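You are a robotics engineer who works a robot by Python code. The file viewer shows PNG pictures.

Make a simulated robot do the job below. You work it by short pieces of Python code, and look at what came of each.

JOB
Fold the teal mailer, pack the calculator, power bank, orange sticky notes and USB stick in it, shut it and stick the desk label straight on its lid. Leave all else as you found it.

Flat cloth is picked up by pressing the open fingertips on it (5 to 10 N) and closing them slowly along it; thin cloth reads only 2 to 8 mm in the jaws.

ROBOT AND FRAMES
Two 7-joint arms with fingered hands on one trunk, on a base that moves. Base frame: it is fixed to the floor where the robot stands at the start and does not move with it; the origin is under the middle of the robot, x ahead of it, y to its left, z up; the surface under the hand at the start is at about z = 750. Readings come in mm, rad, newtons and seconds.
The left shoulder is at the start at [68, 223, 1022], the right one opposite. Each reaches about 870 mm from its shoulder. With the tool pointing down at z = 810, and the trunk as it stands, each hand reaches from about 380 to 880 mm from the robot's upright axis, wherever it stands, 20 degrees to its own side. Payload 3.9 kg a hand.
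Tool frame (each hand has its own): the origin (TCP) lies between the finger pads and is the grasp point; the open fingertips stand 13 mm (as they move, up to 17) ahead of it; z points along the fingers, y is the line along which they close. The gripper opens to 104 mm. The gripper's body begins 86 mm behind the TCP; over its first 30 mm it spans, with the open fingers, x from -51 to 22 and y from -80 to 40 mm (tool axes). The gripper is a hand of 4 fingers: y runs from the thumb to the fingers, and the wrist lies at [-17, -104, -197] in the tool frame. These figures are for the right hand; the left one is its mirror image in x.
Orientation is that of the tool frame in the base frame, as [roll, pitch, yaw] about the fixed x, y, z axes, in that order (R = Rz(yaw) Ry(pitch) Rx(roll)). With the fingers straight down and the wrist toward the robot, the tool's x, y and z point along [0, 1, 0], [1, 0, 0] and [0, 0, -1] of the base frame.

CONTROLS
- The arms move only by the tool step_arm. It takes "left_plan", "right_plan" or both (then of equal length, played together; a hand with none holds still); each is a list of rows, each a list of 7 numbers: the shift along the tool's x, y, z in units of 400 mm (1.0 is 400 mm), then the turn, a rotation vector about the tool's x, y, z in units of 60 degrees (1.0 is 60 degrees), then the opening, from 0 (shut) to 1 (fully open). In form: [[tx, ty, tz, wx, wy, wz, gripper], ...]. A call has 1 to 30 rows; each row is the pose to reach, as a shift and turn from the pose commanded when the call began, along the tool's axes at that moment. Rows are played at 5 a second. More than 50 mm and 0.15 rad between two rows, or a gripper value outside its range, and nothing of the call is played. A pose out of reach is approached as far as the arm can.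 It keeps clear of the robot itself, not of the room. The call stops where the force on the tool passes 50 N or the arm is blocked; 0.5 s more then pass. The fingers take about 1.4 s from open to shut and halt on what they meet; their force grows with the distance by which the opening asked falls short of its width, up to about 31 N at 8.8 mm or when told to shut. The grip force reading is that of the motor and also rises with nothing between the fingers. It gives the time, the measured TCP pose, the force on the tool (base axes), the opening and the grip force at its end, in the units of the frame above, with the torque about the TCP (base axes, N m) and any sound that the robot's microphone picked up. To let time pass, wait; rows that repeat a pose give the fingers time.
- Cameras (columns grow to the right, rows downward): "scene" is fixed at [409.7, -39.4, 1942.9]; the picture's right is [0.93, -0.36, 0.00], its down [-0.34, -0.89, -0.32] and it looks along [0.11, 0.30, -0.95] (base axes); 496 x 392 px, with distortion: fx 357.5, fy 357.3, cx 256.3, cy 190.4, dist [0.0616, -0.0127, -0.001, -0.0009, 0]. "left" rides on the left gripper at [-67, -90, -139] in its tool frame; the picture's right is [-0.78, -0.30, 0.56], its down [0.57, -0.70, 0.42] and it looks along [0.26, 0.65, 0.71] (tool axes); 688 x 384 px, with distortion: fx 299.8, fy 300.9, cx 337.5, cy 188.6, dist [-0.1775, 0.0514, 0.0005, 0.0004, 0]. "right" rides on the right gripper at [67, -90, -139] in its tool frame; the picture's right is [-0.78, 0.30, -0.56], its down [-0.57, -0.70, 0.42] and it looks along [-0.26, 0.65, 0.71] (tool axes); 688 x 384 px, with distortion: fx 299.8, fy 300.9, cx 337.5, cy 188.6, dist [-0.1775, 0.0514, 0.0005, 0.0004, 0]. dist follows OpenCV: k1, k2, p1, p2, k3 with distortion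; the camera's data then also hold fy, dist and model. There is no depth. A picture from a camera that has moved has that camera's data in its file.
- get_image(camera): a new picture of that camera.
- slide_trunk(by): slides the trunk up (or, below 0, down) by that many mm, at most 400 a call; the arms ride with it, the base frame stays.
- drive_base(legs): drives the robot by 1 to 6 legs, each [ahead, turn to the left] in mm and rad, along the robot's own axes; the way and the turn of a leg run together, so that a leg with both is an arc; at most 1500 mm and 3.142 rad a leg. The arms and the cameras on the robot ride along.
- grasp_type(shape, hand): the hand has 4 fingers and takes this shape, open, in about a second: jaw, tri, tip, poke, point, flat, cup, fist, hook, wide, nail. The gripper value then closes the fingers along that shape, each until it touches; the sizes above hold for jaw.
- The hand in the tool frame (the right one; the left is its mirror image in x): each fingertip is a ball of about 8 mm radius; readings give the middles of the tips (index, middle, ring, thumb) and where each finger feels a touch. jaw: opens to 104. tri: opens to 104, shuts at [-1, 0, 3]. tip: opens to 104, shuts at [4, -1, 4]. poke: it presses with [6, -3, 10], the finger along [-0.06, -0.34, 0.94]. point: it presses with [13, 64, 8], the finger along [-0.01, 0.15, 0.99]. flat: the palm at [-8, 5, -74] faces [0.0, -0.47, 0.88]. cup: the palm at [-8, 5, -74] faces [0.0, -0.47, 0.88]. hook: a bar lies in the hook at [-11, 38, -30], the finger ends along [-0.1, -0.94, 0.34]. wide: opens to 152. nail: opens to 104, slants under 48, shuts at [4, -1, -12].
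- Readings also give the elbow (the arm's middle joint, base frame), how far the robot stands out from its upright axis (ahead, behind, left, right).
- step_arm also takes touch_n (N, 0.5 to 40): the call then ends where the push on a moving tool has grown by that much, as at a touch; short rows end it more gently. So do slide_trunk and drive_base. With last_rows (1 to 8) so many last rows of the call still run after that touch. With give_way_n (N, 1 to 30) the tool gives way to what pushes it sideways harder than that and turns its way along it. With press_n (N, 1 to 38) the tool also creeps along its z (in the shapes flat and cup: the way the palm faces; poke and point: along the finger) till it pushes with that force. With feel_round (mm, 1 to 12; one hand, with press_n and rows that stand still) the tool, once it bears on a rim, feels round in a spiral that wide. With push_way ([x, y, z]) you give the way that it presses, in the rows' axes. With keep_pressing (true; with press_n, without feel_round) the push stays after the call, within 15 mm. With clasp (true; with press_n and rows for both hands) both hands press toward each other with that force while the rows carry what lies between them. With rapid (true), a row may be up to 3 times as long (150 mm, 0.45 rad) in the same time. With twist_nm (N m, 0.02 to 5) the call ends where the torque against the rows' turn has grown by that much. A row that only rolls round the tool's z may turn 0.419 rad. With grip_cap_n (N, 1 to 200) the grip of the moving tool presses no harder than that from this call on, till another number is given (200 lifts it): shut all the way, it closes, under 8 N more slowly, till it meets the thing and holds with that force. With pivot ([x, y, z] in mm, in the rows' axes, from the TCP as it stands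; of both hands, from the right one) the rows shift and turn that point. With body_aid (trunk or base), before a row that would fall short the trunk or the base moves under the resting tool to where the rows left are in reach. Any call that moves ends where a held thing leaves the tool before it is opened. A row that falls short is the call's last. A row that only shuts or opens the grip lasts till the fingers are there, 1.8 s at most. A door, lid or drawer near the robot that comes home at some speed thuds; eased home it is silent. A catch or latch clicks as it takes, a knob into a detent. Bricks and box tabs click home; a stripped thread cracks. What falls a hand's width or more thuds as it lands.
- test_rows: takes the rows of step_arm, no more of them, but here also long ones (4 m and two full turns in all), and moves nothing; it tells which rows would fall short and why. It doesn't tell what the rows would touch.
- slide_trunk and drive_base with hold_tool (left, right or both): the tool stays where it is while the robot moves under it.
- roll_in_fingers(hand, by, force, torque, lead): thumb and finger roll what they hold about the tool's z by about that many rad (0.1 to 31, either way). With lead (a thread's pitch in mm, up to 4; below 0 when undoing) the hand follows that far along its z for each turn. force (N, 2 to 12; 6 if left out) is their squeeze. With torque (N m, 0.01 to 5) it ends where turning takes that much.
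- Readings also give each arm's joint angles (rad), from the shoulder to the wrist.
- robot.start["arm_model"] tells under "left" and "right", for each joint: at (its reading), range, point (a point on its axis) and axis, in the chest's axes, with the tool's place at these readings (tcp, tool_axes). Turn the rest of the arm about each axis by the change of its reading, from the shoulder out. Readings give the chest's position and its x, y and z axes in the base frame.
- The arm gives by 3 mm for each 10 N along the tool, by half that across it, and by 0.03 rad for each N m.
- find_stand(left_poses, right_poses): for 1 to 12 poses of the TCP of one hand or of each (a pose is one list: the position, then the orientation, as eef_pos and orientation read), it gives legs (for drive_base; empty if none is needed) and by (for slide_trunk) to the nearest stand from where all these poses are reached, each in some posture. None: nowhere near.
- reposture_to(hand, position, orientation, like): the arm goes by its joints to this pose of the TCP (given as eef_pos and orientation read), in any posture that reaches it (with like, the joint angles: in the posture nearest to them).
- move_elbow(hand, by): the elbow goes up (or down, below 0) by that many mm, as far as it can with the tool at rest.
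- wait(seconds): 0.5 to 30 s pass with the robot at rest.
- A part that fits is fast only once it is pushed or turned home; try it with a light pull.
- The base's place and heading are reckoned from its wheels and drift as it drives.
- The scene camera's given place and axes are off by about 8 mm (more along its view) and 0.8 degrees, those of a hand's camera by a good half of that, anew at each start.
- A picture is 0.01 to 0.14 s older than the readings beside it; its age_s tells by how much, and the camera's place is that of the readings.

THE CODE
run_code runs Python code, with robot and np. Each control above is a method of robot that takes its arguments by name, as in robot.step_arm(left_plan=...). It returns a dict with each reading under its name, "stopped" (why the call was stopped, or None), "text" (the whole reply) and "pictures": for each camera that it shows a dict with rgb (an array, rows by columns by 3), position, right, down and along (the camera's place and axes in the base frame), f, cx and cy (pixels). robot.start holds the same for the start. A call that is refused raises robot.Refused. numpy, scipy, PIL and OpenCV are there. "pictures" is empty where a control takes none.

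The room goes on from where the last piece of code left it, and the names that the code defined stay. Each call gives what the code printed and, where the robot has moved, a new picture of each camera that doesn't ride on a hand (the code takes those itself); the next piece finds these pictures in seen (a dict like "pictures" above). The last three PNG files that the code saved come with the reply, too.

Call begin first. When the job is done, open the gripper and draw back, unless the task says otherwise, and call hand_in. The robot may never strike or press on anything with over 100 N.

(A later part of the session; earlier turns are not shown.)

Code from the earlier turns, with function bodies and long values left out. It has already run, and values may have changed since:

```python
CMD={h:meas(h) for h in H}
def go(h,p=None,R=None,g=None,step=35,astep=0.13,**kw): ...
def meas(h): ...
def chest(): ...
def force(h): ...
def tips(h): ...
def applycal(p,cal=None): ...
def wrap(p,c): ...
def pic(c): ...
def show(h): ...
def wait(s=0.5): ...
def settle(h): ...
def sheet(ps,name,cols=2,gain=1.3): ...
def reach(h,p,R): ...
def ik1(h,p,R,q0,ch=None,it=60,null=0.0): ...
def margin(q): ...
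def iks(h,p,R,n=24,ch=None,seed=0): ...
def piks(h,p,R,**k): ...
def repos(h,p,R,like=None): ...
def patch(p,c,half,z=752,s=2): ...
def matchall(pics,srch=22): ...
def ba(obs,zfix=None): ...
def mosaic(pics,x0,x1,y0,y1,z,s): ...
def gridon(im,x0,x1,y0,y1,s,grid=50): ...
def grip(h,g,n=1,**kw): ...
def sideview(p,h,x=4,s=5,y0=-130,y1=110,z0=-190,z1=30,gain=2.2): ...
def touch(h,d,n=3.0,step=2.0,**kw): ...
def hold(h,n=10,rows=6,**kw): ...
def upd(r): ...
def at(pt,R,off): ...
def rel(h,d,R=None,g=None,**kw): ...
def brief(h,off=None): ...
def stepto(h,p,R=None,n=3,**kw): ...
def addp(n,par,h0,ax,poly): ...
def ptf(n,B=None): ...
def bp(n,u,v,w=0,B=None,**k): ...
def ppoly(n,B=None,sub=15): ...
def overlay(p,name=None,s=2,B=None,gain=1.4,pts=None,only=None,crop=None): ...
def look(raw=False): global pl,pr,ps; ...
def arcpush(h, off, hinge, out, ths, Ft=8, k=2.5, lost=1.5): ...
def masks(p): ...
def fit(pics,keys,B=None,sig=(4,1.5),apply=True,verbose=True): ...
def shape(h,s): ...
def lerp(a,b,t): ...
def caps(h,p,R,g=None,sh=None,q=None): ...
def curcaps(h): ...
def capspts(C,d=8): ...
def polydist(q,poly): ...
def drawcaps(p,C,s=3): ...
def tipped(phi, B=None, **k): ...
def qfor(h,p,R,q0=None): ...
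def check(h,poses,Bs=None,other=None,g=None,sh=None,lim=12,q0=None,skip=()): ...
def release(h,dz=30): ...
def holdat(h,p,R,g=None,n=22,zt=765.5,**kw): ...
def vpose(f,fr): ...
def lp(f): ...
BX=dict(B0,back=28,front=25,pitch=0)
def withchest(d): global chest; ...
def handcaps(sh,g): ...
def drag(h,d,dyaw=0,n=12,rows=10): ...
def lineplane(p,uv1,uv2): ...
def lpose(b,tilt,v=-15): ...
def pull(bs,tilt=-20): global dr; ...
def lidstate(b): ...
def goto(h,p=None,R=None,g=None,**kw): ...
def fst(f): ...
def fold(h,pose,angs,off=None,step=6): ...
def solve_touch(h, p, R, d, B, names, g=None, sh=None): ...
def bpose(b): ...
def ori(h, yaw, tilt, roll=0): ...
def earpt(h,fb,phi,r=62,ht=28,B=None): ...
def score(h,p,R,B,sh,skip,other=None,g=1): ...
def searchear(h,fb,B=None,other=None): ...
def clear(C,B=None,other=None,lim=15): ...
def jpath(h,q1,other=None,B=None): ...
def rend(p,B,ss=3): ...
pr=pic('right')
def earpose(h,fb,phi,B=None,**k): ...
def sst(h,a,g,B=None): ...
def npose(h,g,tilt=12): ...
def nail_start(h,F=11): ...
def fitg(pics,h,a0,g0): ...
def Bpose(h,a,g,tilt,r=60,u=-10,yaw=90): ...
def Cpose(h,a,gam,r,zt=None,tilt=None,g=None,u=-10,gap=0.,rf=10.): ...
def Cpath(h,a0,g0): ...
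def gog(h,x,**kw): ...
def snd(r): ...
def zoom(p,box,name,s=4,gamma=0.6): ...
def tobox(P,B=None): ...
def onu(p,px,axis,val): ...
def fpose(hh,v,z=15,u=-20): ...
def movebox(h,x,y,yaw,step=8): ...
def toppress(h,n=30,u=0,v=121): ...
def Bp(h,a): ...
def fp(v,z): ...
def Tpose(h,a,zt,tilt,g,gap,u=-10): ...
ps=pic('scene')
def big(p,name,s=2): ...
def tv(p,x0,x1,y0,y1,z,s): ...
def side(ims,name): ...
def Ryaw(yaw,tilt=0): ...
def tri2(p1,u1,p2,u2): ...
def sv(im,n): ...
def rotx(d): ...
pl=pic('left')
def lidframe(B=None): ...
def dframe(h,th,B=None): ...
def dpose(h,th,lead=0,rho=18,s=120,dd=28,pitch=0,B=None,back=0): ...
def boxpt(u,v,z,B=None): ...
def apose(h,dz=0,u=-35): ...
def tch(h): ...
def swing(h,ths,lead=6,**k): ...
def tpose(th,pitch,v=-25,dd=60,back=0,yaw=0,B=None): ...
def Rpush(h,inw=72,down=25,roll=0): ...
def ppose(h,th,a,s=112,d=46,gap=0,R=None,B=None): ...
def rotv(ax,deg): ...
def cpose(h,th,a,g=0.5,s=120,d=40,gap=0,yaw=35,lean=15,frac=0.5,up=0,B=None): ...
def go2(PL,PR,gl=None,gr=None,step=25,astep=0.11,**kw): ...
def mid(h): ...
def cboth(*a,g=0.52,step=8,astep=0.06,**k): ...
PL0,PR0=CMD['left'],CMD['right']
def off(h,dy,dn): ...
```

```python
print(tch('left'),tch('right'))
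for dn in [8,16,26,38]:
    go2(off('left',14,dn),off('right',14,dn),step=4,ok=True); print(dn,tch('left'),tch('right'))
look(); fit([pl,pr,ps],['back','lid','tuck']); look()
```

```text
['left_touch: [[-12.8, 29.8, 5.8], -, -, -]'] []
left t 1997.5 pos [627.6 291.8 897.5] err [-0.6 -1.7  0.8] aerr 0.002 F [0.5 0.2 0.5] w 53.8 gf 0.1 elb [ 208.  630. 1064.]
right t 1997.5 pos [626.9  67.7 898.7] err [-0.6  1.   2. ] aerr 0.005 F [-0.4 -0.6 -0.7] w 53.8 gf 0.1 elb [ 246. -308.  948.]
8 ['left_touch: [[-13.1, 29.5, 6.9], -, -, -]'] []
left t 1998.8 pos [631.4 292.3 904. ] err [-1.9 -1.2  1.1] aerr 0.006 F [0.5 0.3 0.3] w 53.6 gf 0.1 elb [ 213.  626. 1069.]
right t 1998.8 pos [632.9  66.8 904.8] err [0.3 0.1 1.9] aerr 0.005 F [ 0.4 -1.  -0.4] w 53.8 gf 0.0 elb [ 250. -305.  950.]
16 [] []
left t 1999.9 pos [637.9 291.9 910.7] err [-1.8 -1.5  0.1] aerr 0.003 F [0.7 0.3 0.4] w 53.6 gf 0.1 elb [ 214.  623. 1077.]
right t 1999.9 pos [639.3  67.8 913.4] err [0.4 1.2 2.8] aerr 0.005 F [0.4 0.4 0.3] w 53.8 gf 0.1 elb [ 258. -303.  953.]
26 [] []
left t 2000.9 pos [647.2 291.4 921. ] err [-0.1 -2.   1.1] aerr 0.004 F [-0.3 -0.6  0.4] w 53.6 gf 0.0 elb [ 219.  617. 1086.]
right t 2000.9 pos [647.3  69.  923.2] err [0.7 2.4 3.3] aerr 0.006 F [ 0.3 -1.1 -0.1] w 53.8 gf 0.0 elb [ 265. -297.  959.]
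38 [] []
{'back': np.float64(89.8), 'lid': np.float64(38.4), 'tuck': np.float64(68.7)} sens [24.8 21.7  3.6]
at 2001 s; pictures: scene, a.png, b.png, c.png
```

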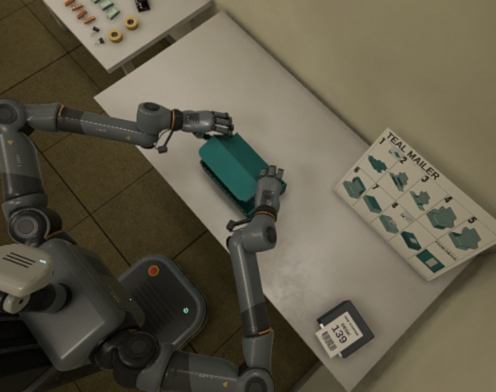

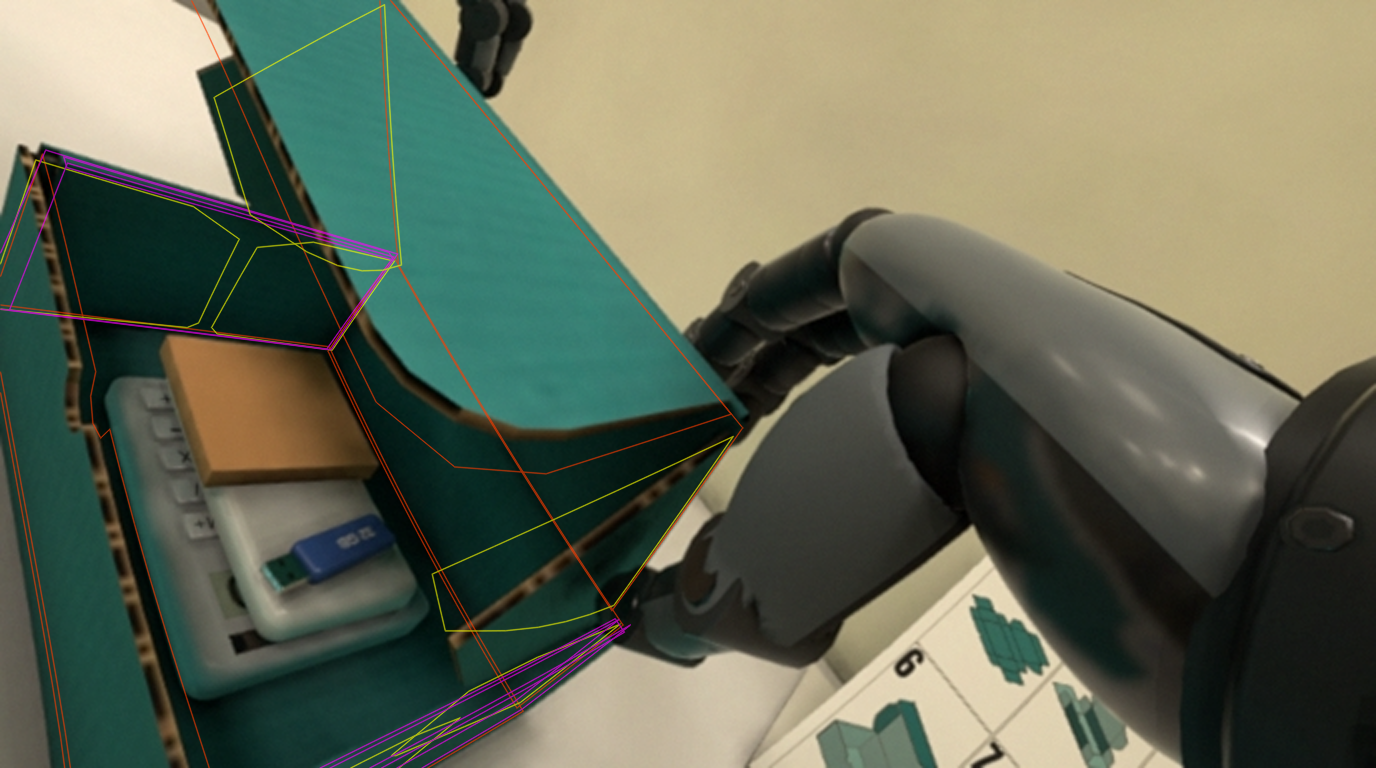

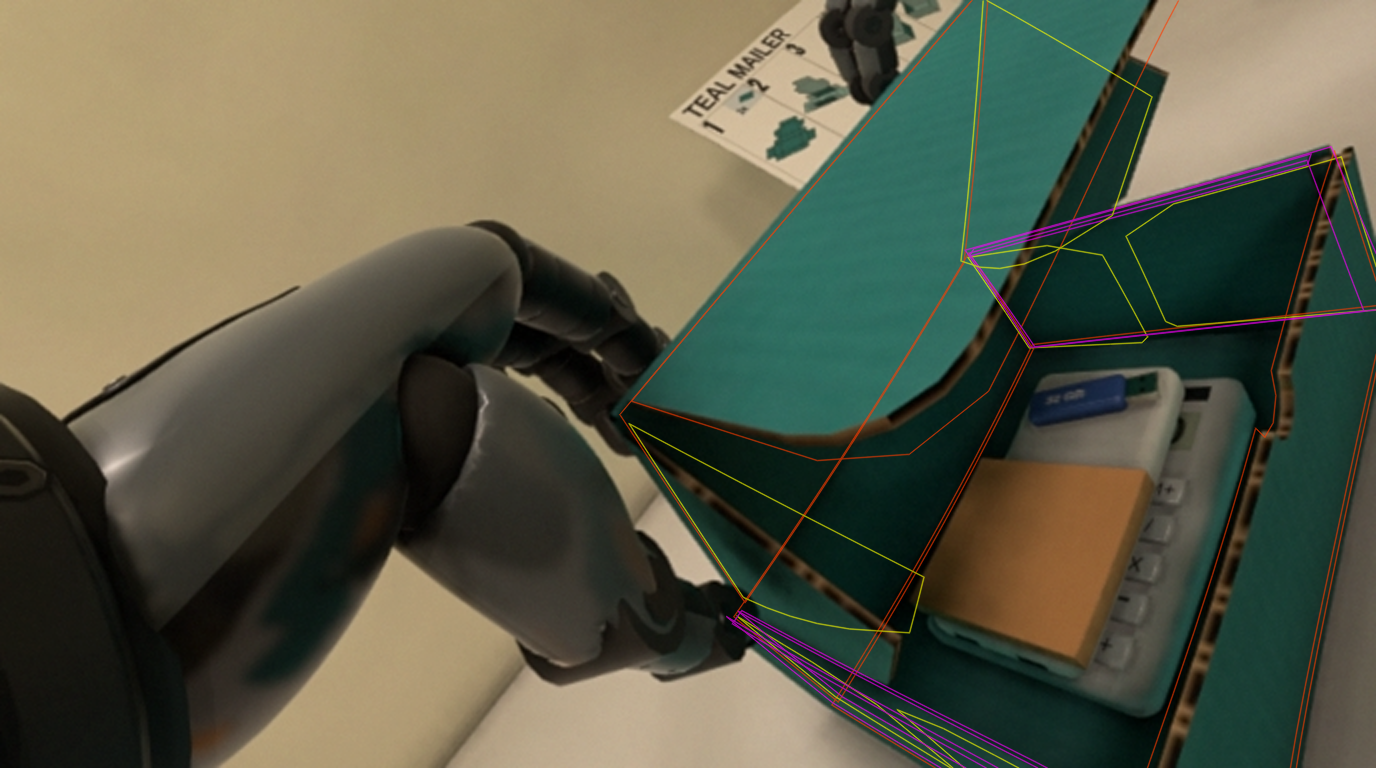

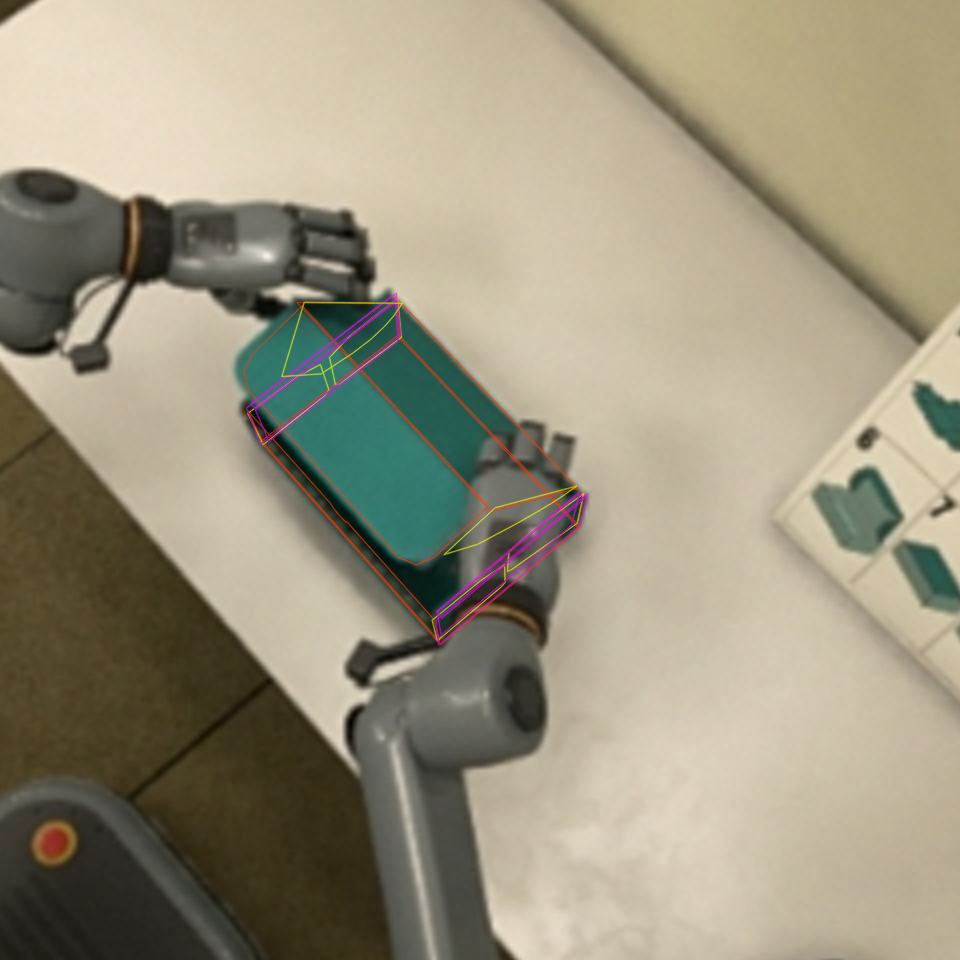

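```python
go2(off('left',22,52),off('right',22,52),0.7,0.7,step=5,ok=True)
go2(off('left',90,70),off('right',90,70),step=15,ok=True)
BX.update(dustL=88,dustR=88,tuck=62)
go2((np.array([600,440,950.]),ori('left',60,15)),(np.array([600,-80,950.]),ori('right',60,15)),step=20)
look(); fit([pl,pr,ps],['x','y','yaw','back','lid','tuck','front']); look()
```

```text
left t 2002.2 pos [662.9 299.2 923.1] err [-1.2 -2.   0.4] aerr 0.002 F [-0.4  0.3  0.1] w 72.0 gf 0.1 elb [ 226.  611. 1092.]
right t 2002.2 pos [664.1  60.  925.3] err [0.9 1.6 2.6] aerr 0.006 F [-0.1 -1.4  0.2] w 72.8 gf 0.0 elb [ 268. -295.  964.]
left t 2003.6 pos [677.8 370.2 935.3] err [-1.   1.1  1.4] aerr 0.003 F [-0.6 -0.3 -0.4] w 72.5 gf 0.0 elb [ 211.  586. 1158.]
right t 2003.6 pos [675.3  -9.  935.8] err [-1.5  0.7  2. ] aerr 0.004 F [-0.1 -0.7 -0.1] w 73.0 gf 0.1 elb [ 237. -314.  987.]
left t 2005.3 pos [598.9 440.6 950. ] err [-1.1  0.6  0. ] aerr 0.003 F [ 0.3  0.2 -0.2] w 72.6 gf 0.1 elb [ 194.  602. 1144.]
right t 2005.3 pos [601.2 -77.8 952. ] err [1.2 2.2 2. ] aerr 0.004 F [-0.4  0.1  0.4] w 73.1 gf 0.1 elb [ 216. -328. 1020.]
{'x': np.float64(638.0), 'y': np.float64(181.2), 'yaw': np.float64(-0.5), 'back': np.float64(90.8), 'lid': np.float64(36.8), 'tuck': np.float64(61.5), 'front': np.float64(87.2)} sens [ 4.   2.   2.  16.7 13.5  2.   1.1]
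at 2005 s; pictures: scene, a.png, b.png, c.png
```

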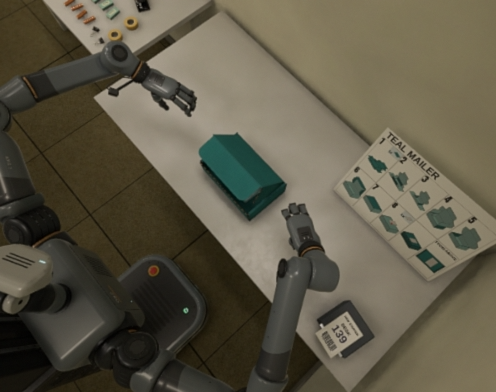

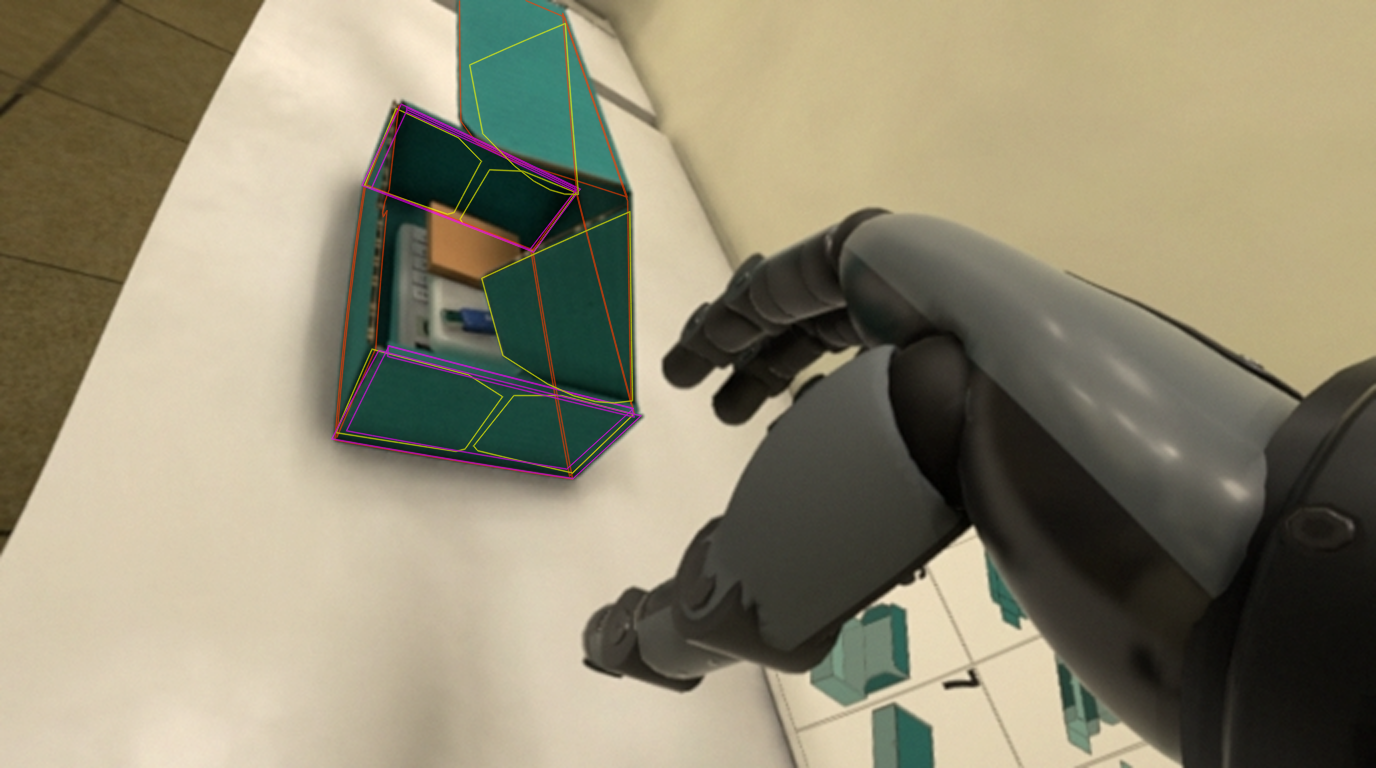

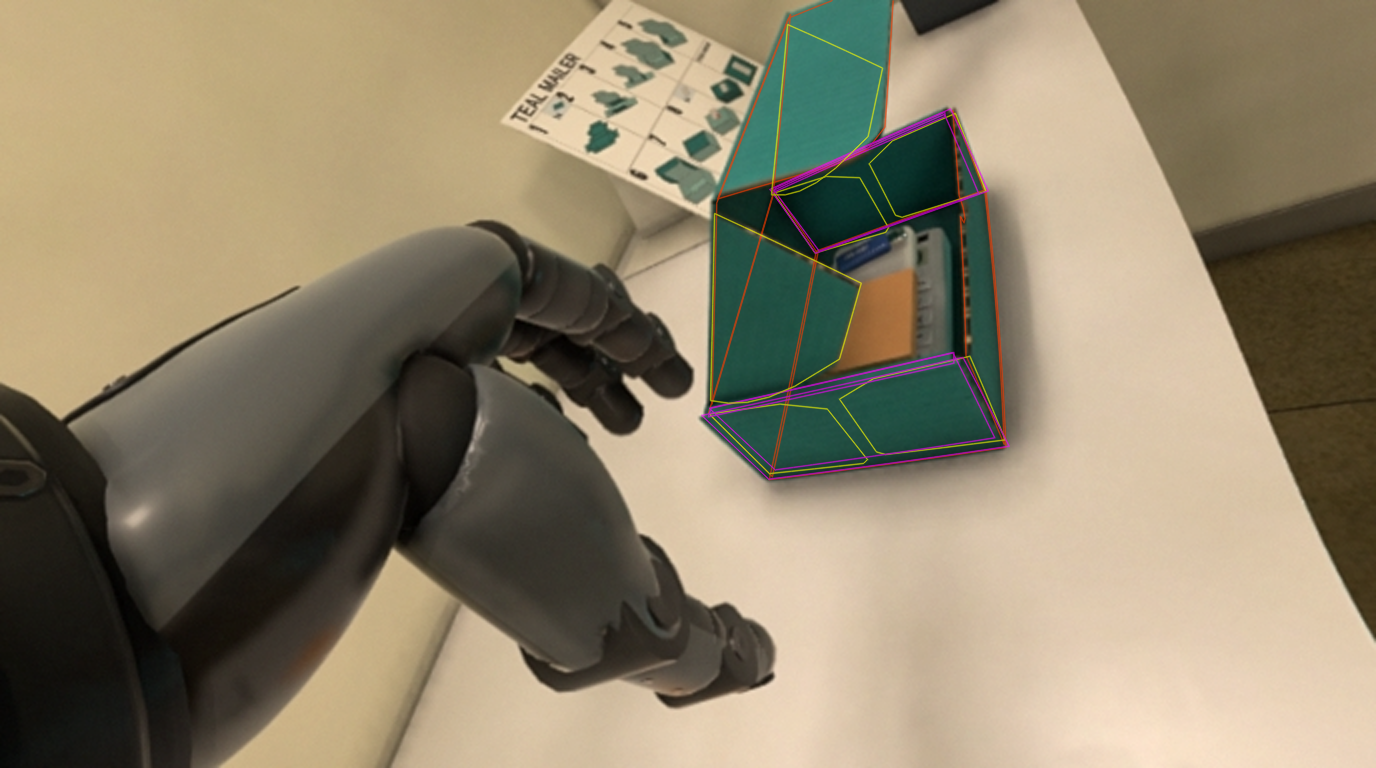

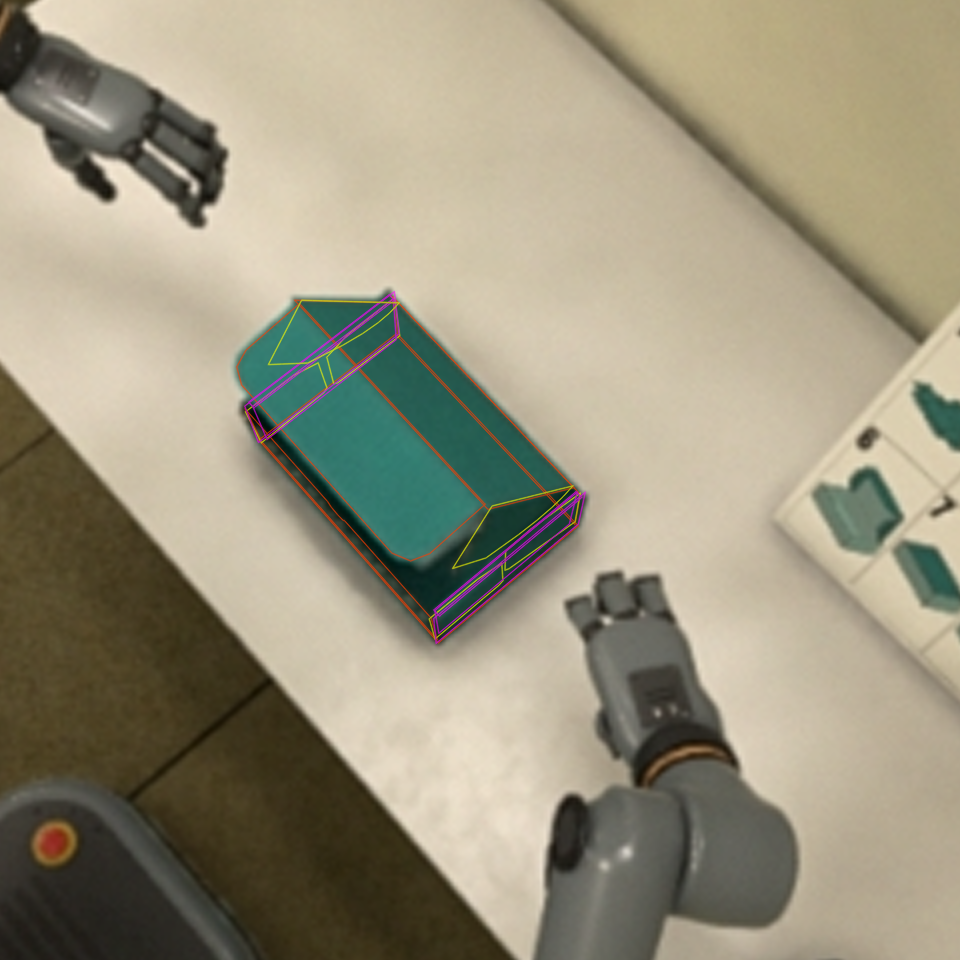

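```python
def kpose(phi,th,g=0.52,v=62,d=36,gap=0,pitch=None,B=None):
    B=dict(B or BX); B['lid']=180-phi-B['back']
    H,es,ey,nin=lidframe(B); t=np.radians(th); a2=2*(8+52*g)
    sT=159+d*np.cos(t)+(8.5+gap)*np.sin(t); nT=d*np.sin(t)-(8.5+gap)*np.cos(t)
    c=H+sT*es+nT*nin+v*ey
    if pitch is None:
        dn=nT+9.0; ds=np.sqrt(max(a2**2-dn**2,1)); y=-ds*es-dn*nin; y/=np.linalg.norm(y)
    else:
        ex=np.cross(ey,[0,0,1.]); y=np.cos(np.radians(pitch))*ex+np.sin(np.radians(pitch))*np.array([0,0,1.])
    z=np.cross(ey,y); R=np.stack([ey,y,z],1)
    return c-R@np.array([0,-a2/2,3.]),R
def bblock(gap=0,z=812,v=88,yaw=55,lean=20,g=0.6,up=0):
    R=rotv([1,0,0],-lean)@ori('left',yaw,0)
    c=boxpt(81.5+8+gap,v,z+up)
    return c-R@np.array([-10,8+52*g,4.]),R
for a in [(35,107),(19,107)]:
    R=kpose(*a)[1]; print(a,np.degrees(np.arcsin(R[2,1])))
for yaw,lean in [(55,20),(65,25),(45,30)]:
    print(yaw,lean); check('left',[bblock(15,up=80,yaw=yaw,lean=lean),bblock(0,yaw=yaw,lean=lean)],g=0.6,sh='jaw',lim=15)
q=qfor('left',*bblock()); q=q[0] if isinstance(q,tuple) else q
oth=caps('left',*bblock(),g=0.6,sh='jaw',q=q)
KS=[(52,62,30,15),(52,62,0,15),(48,85,0,15),(42,107,0,12),(35,107,0,None),(27,107,0,None),(19,107,0,None)]
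check('right',[kpose(a,b,gap=c,pitch=d) for a,b,c,d in KS],Bs=[dict(BX,lid=180-a-BX['back'],tuck=b) for a,b,c,d in KS],g=0.52,sh='jaw',other=oth,lim=15)
```

```text
(35, 107) 5.930179239997673
(19, 107) 21.930179239997663
55 20
0 [729. 305. 883.] ik 0 m 0.56 []
1 [714. 305. 803.] ik 0 m 0.75 [(0, 'index2', 'back'), (3, 'index1', 'back'), (4, 'index1', 'lid'), (6, 'index2', 'lid'), (9, 'index0', 'back'), (9, 'index0', 'lid')]
65 25
0 [736. 306. 879.] ik 0 m 0.49 []
1 [721. 306. 799.] ik 0 m 0.63 [(0, 'index2', 'back'), (2, 'index1', 'back'), (3, 'index1', 'lid'), (4, 'index2', 'lid'), (8, 'index0', 'back'), (8, 'index0', 'lid'), (15, 'index0', 'dustL')]
45 30
0 [723. 301. 878.] ik 0 m 0.56 []
1 [708. 301. 798.] ik 0 m 0.74 [(0, 'index2', 'back'), (4, 'index1', 'back'), (5, 'index1', 'lid'), (7, 'index2', 'lid'), (7, 'thumb2', 'sideL'), (9, 'index0', 'back'), (9, 'index0', 'lid')]
0 [ 611.  243. 1000.] ik 0 m 0.44 []
1 [616. 243. 970.] ik 0 m 0.52 [(-2, 'thumb2', 'tuck'), (13, 'thumb1', 'tuck')]
2 [611. 243. 946.] ik 0 m 0.56 [(-2, 'thumb2', 'tuck'), (14, 'thumb1', 'tuck')]
3 [611. 243. 918.] ik 0 m 0.59 [(-1, 'thumb2', 'tuck'), (8, 'index2', 'lid'), (8, 'middle2', 'lid'), (9, 'thumb1', 'tuck'), (11, 'ring2', 'lid')]
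4 [603. 243. 897.] ik 0 m 0.61 [(-3, 'index2', 'lid'), (-3, 'middle2', 'lid'), (-1, 'thumb2', 'tuck'), (0, 'ring2', 'lid'), (6, 'thumb1', 'tuck'), (11, 'index1', 'lid'), (11, 'middle1', 'lid')]
5 [595. 244. 880.] ik 0 m 0.60 [(-3, 'index2', 'lid'), (-3, 'middle2', 'lid'), (-1, 'thumb2', 'tuck'), (0, 'ring2', 'lid'), (6, 'thumb1', 'tuck'), (11, 'index1', 'lid'), (11, 'middle1', 'lid')]
6 [590. 244. 863.] ik 0 m 0.55 [(-3, 'index2', 'lid'), (-3, 'middle2', 'lid'), (-1, 'thumb2', 'tuck'), (0, 'ring2', 'lid'), (5, 'thumb2', 'front'), (6, 'thumb1', 'tuck'), (11, 'index1', 'lid')]
at 2005 s; pictures: none, as the robot has not moved
```

```python
kw=dict(yaw=55,lean=24,z=808)
go('left',*bblock(35,up=110,v=110,**kw),g=0.6)
go('left',*bblock(14,up=0,**kw),g=0.6,step=15)
go('left',*bblock(1,**kw),g=0.6,step=4); print(tch('left'),tips('left')[[0,3]])
p_,R_=kpose(52,62,gap=45,pitch=15)
P=[(np.array([590,60,1030.]),ori('right',25,15)),(p_,R_)]
check('right',P,g=0.52,sh='jaw',other=curcaps('left'),lim=20)
go('right',*P[0],g=0.52); go('right',*P[1],g=0.52)
go('right',*kpose(52,62,gap=10,pitch=15),step=10)
look(); fit([pl,pr,ps],['x','y','yaw','back','lid','tuck'],apply=False)
```

```text
left t 2007.0 pos [747.3 325.8 904.6] err [-2.1 -0.6 -1.6] aerr 0.004 F [-0.1  0.6  0.5] w 61.7 gf 0.1 elb [ 356.  485. 1043.]
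left t 2009.0 pos [726.6 303.6 797.6] err [-1.7 -1.   1.4] aerr 0.005 F [ 1.   0.4 -0.1] w 62.3 gf 0.0 elb [ 345.  511. 1016.]
left t 2010.1 pos [714.2 302.6 797.7] err [-1.1 -2.1  1.5] aerr 0.005 F [ 1.2 -0.2  0. ] w 62.2 gf 0.0 elb [ 334.  525. 1026.]
['left_touch: [[-16.0, 34.3, 3.9], -, -, -]'] [[727.63 266.99 809.44]
 [692.11 331.88 781.11]]
0 [ 590.   60. 1030.] ik 0 m 0.40 []
1 [ 608.  243. 1015.] ik 0 m 0.47 []
right t 2011.7 pos [ 589.8   60.3 1032.6] err [-0.2  0.3  2.6] aerr 0.008 F [ 0.3 -0.1 -0.1] w 55.0 gf 0.2 elb [ 276. -281. 1058.]
right t 2013.4 pos [ 608.3  244.3 1017.9] err [0.  0.9 3.2] aerr 0.007 F [ 0.3 -0.4 -0.8] w 55.0 gf 0.0 elb [ 374.  -99. 1083.]
right t 2014.6 pos [614.5 245.2 983.3] err [0.1 1.8 3.1] aerr 0.006 F [ 0.2  0.2 -0.3] w 55.0 gf 0.0 elb [ 377. -100. 1068.]
{'x': np.float64(638.0), 'y': np.float64(179.8), 'yaw': np.float64(-0.2), 'back': np.float64(91.5), 'lid': np.float64(35.9), 'tuck': np.float64(54.7)} sens [ 6.3  5.3  3.3 18.8 14.5  0.4]
at 2015 s; pictures: scene, a.png, b.png, c.png
```

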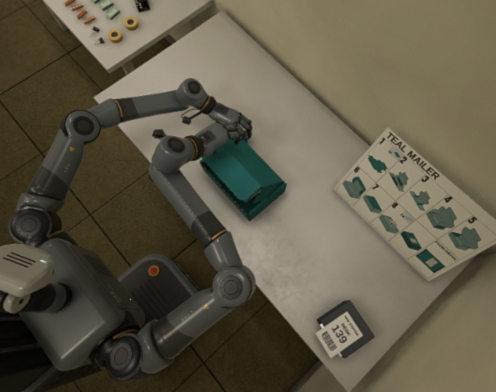

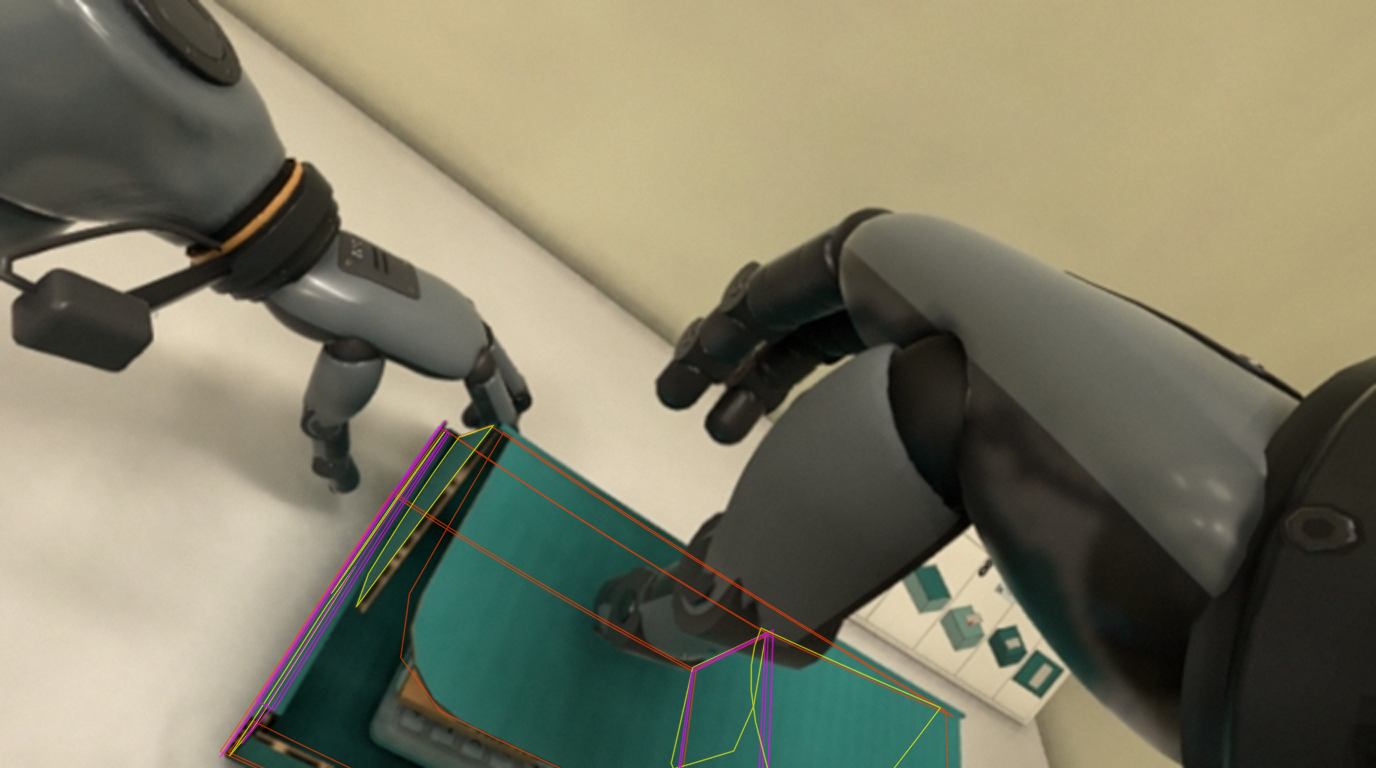

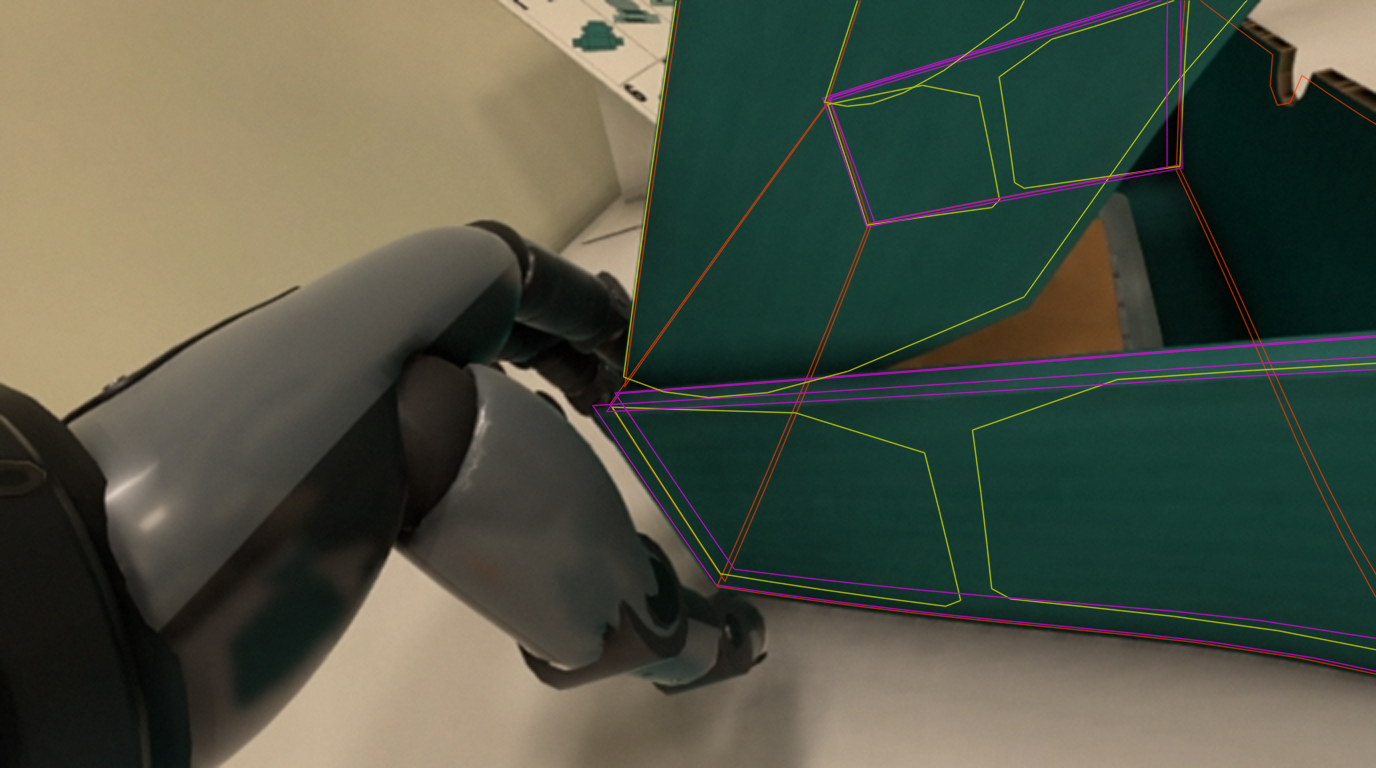

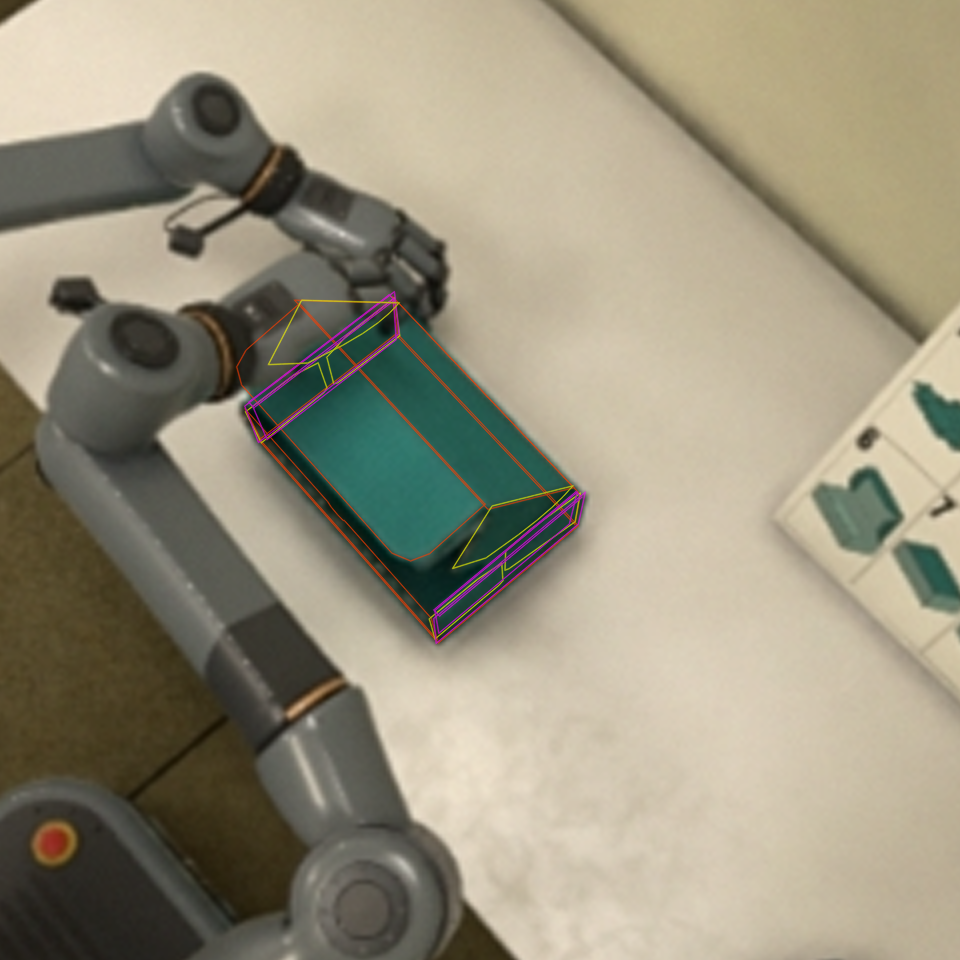

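```python
for a,b,c,d in [(52,63,0,15),(50,75,0,15),(48,87,0,15),(45,98,0,13),(42,106,0,11),(37,107,0,8),(33,107,0,None)]:
    go('right',*kpose(a,b,gap=c,pitch=d),step=4,astep=0.06,ok=True); print('  ',a,b,tch('right'),force('left'))
BX.update(lid=180-33-BX['back'],tuck=107)
look(); fit([pl,pr,ps],['x','y','yaw','back','lid','tuck']); look()
```

```text
right t 2015.5 pos [617.  244.4 972. ] err [0.9 1.  2.3] aerr 0.007 F [-1.4  1.2  2. ] w 55.0 gf 0.0 elb [ 377. -101. 1057.]
   52 63 ['right_touch: [-, -, -, [4.2, -41.2, 12.5]]'] [ 1.1 -0.2 -0.2]
right t 2016.8 pos [612.1 244.9 958.5] err [-0.4  1.5  1.3] aerr 0.004 F [-1.4  0.8  1.6] w 55.0 gf 0.0 elb [ 377. -104. 1054.]
   50 75 ['right_touch: [-, -, -, [3.4, -41.7, 13.1]]'] [ 0.37 -0.14  0.6 ]
right t 2018.0 pos [610.3 242.9 948.1] err [-0.9 -0.5  3.1] aerr 0.004 F [-1.8 -0.4  3.3] w 53.8 gf 0.2 elb [ 382. -107. 1052.]
   48 87 ['right_touch: [-, -, -, [0.9, -37.7, 10.7]]'] [1.78 1.04 0.4 ]
right t 2019.4 pos [608.6 245.  933.9] err [-1.9  1.5  3.4] aerr 0.002 F [-3.4 -0.2  3. ] w 56.2 gf 0.1 elb [ 381. -108. 1045.]
   45 98 ['right_touch: [-, -, -, [0.5, -33.5, 9.4]]'] [0.47 0.68 0.3 ]
right t 2020.7 pos [607.9 243.3 921.6] err [-2.3 -0.1  3.4] aerr 0.005 F [-4.5 -1.2  4.6] w 55.4 gf 0.1 elb [ 381. -107. 1038.]
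   42 106 ['right_touch: [-, -, -, [0.3, -31.9, 6.9]]'] [ 2.15  0.05 -1.1 ]
right t 2021.9 pos [604.4 244.2 905.6] err [-0.7  0.7  2.2] aerr 0.003 F [-3.2 -0.9  3.4] w 54.7 gf 0.0 elb [ 381. -106. 1030.]
   37 107 ['right_touch: [-, -, -, [-0.6, -30.4, 5.5]]'] [1.53 0.39 0.4 ]
right t 2022.9 pos [599.7 245.7 897.3] err [-1.3  2.2  4.5] aerr 0.002 F [-4.  -1.7  3. ] w 54.1 gf 0.0 elb [ 380. -107. 1028.]
   33 107 ['right_touch: [-, -, -, [-0.1, -30.1, 6.2]]'] [ 2.36  0.61 -0.8 ]
{'x': np.float64(637.9), 'y': np.float64(181.2), 'yaw': np.float64(-0.9), 'back': np.float64(91.4), 'lid': np.float64(56.0), 'tuck': np.float64(109.4)} sens [ 3.7  3.6  1.8 11.4  6.6  0.4]
at 2023 s; pictures: scene, a.png, b.png, c.png
```

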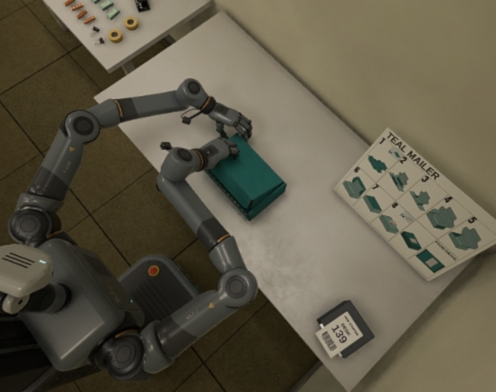

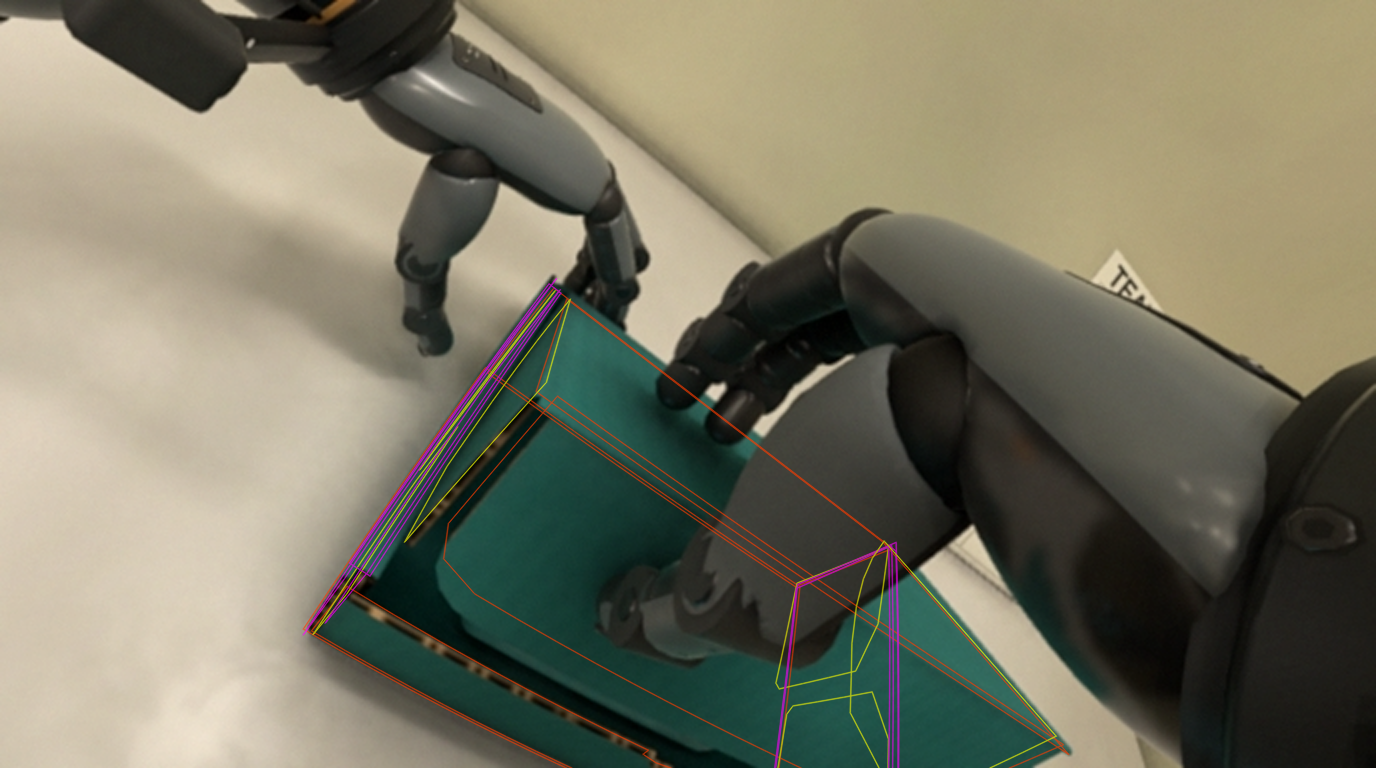

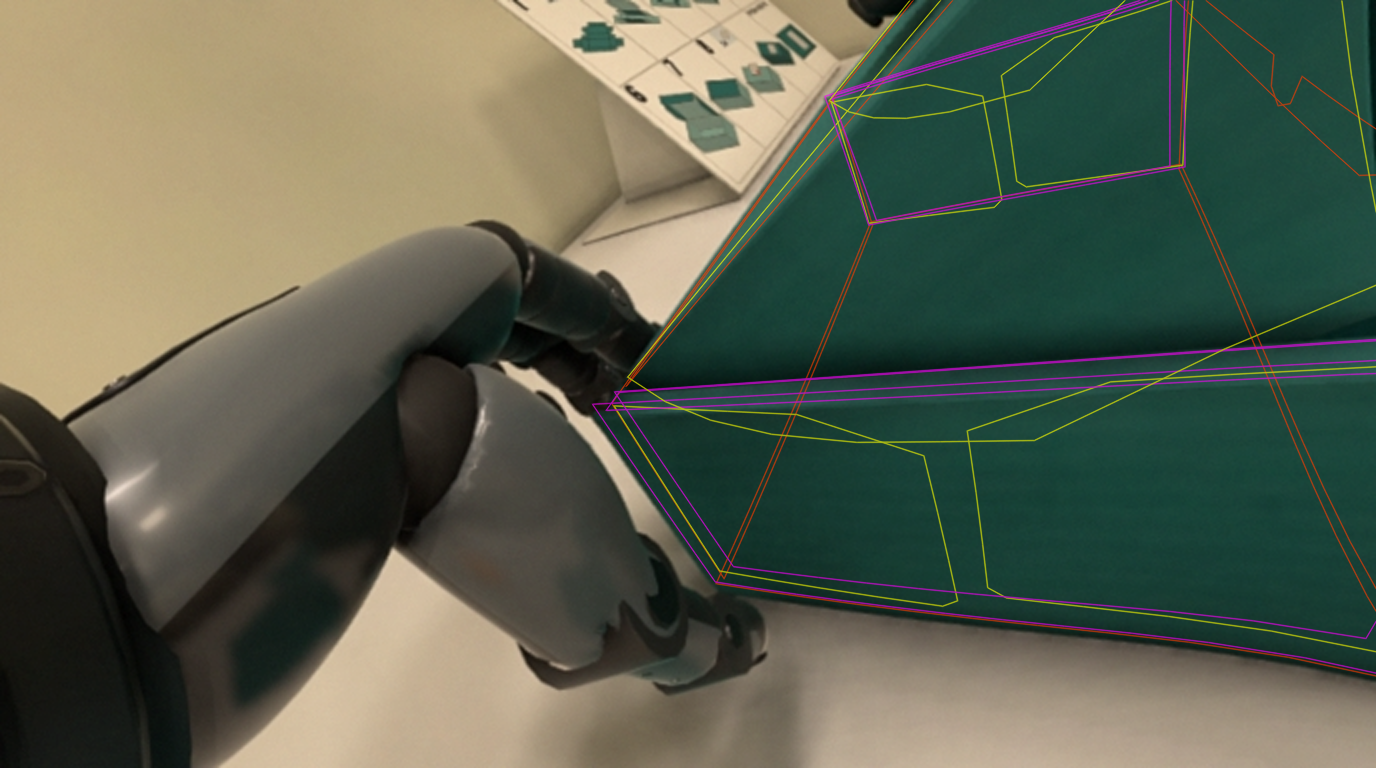

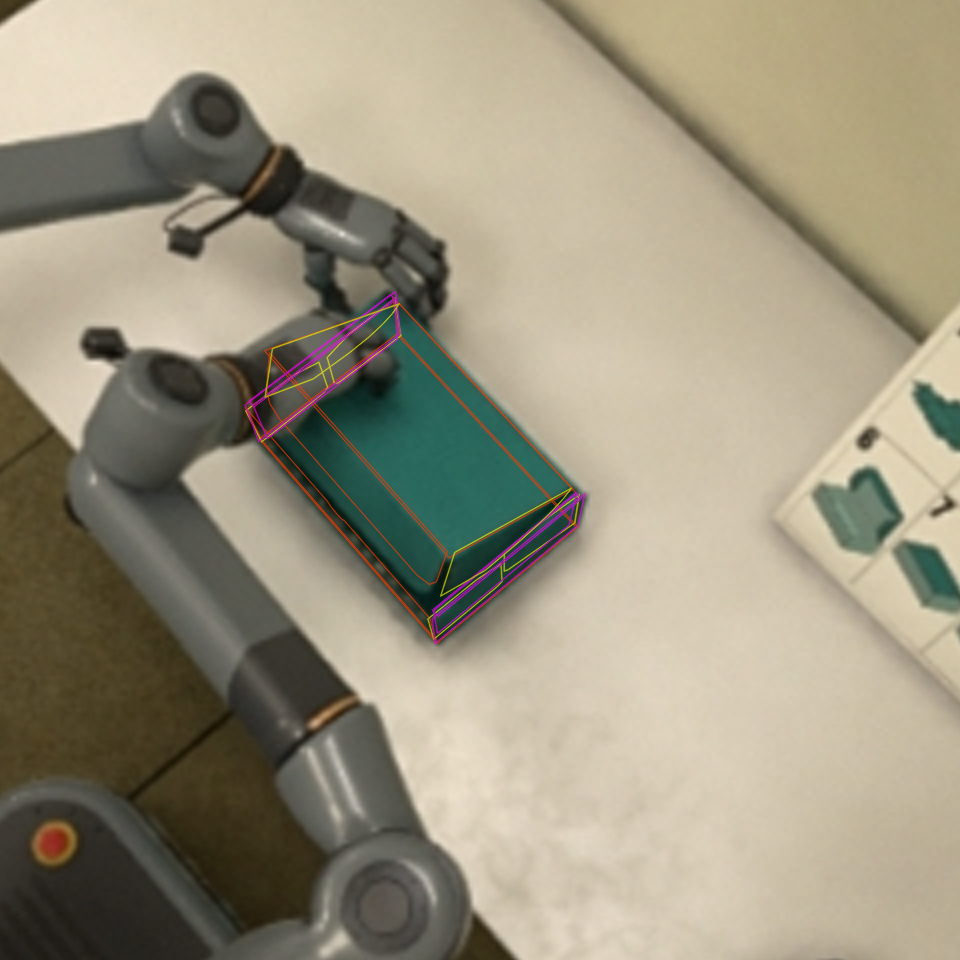

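```python
p,R=meas('right'); c=p+R@np.array([-0.1,-30.1,6.2]); H,es,ey,nin=lidframe()
print('contact s,n',(c-H)@es,(c-H)@nin, np.degrees(np.arctan2((c-H)@nin,(c-H)@es-159.5)))
zoom(pr,(130,170,400,384),'a.png',s=4)
overlay(pr,'b.png',B=dict(BX,tuck=102),only=['tuck','front','lid'])
for th in [100,103,106]:
    P_=ppoly('tuck',dict(BX,tuck=th)); k=P_[:,2].argmin(); print(th,P_[k],np.linalg.norm((P_[k]-H)[[0,2]]))
print(H, ppoly('front')[ppoly('front')[:,2].argmax()])
```

```text
contact s,n 154.16364582809481 31.657613408716994 99.56809625437336
100 [557.02 272.52 847.14] 160.5104314060285
103 [560.73 272.46 845.78] 156.68212334084953
106 [564.51 272.39 844.62] 152.8120907061929
[716.69 179.91 830.67] [555.69 304.54 832.21]
at 2023 s; pictures: a.png, b.png
```

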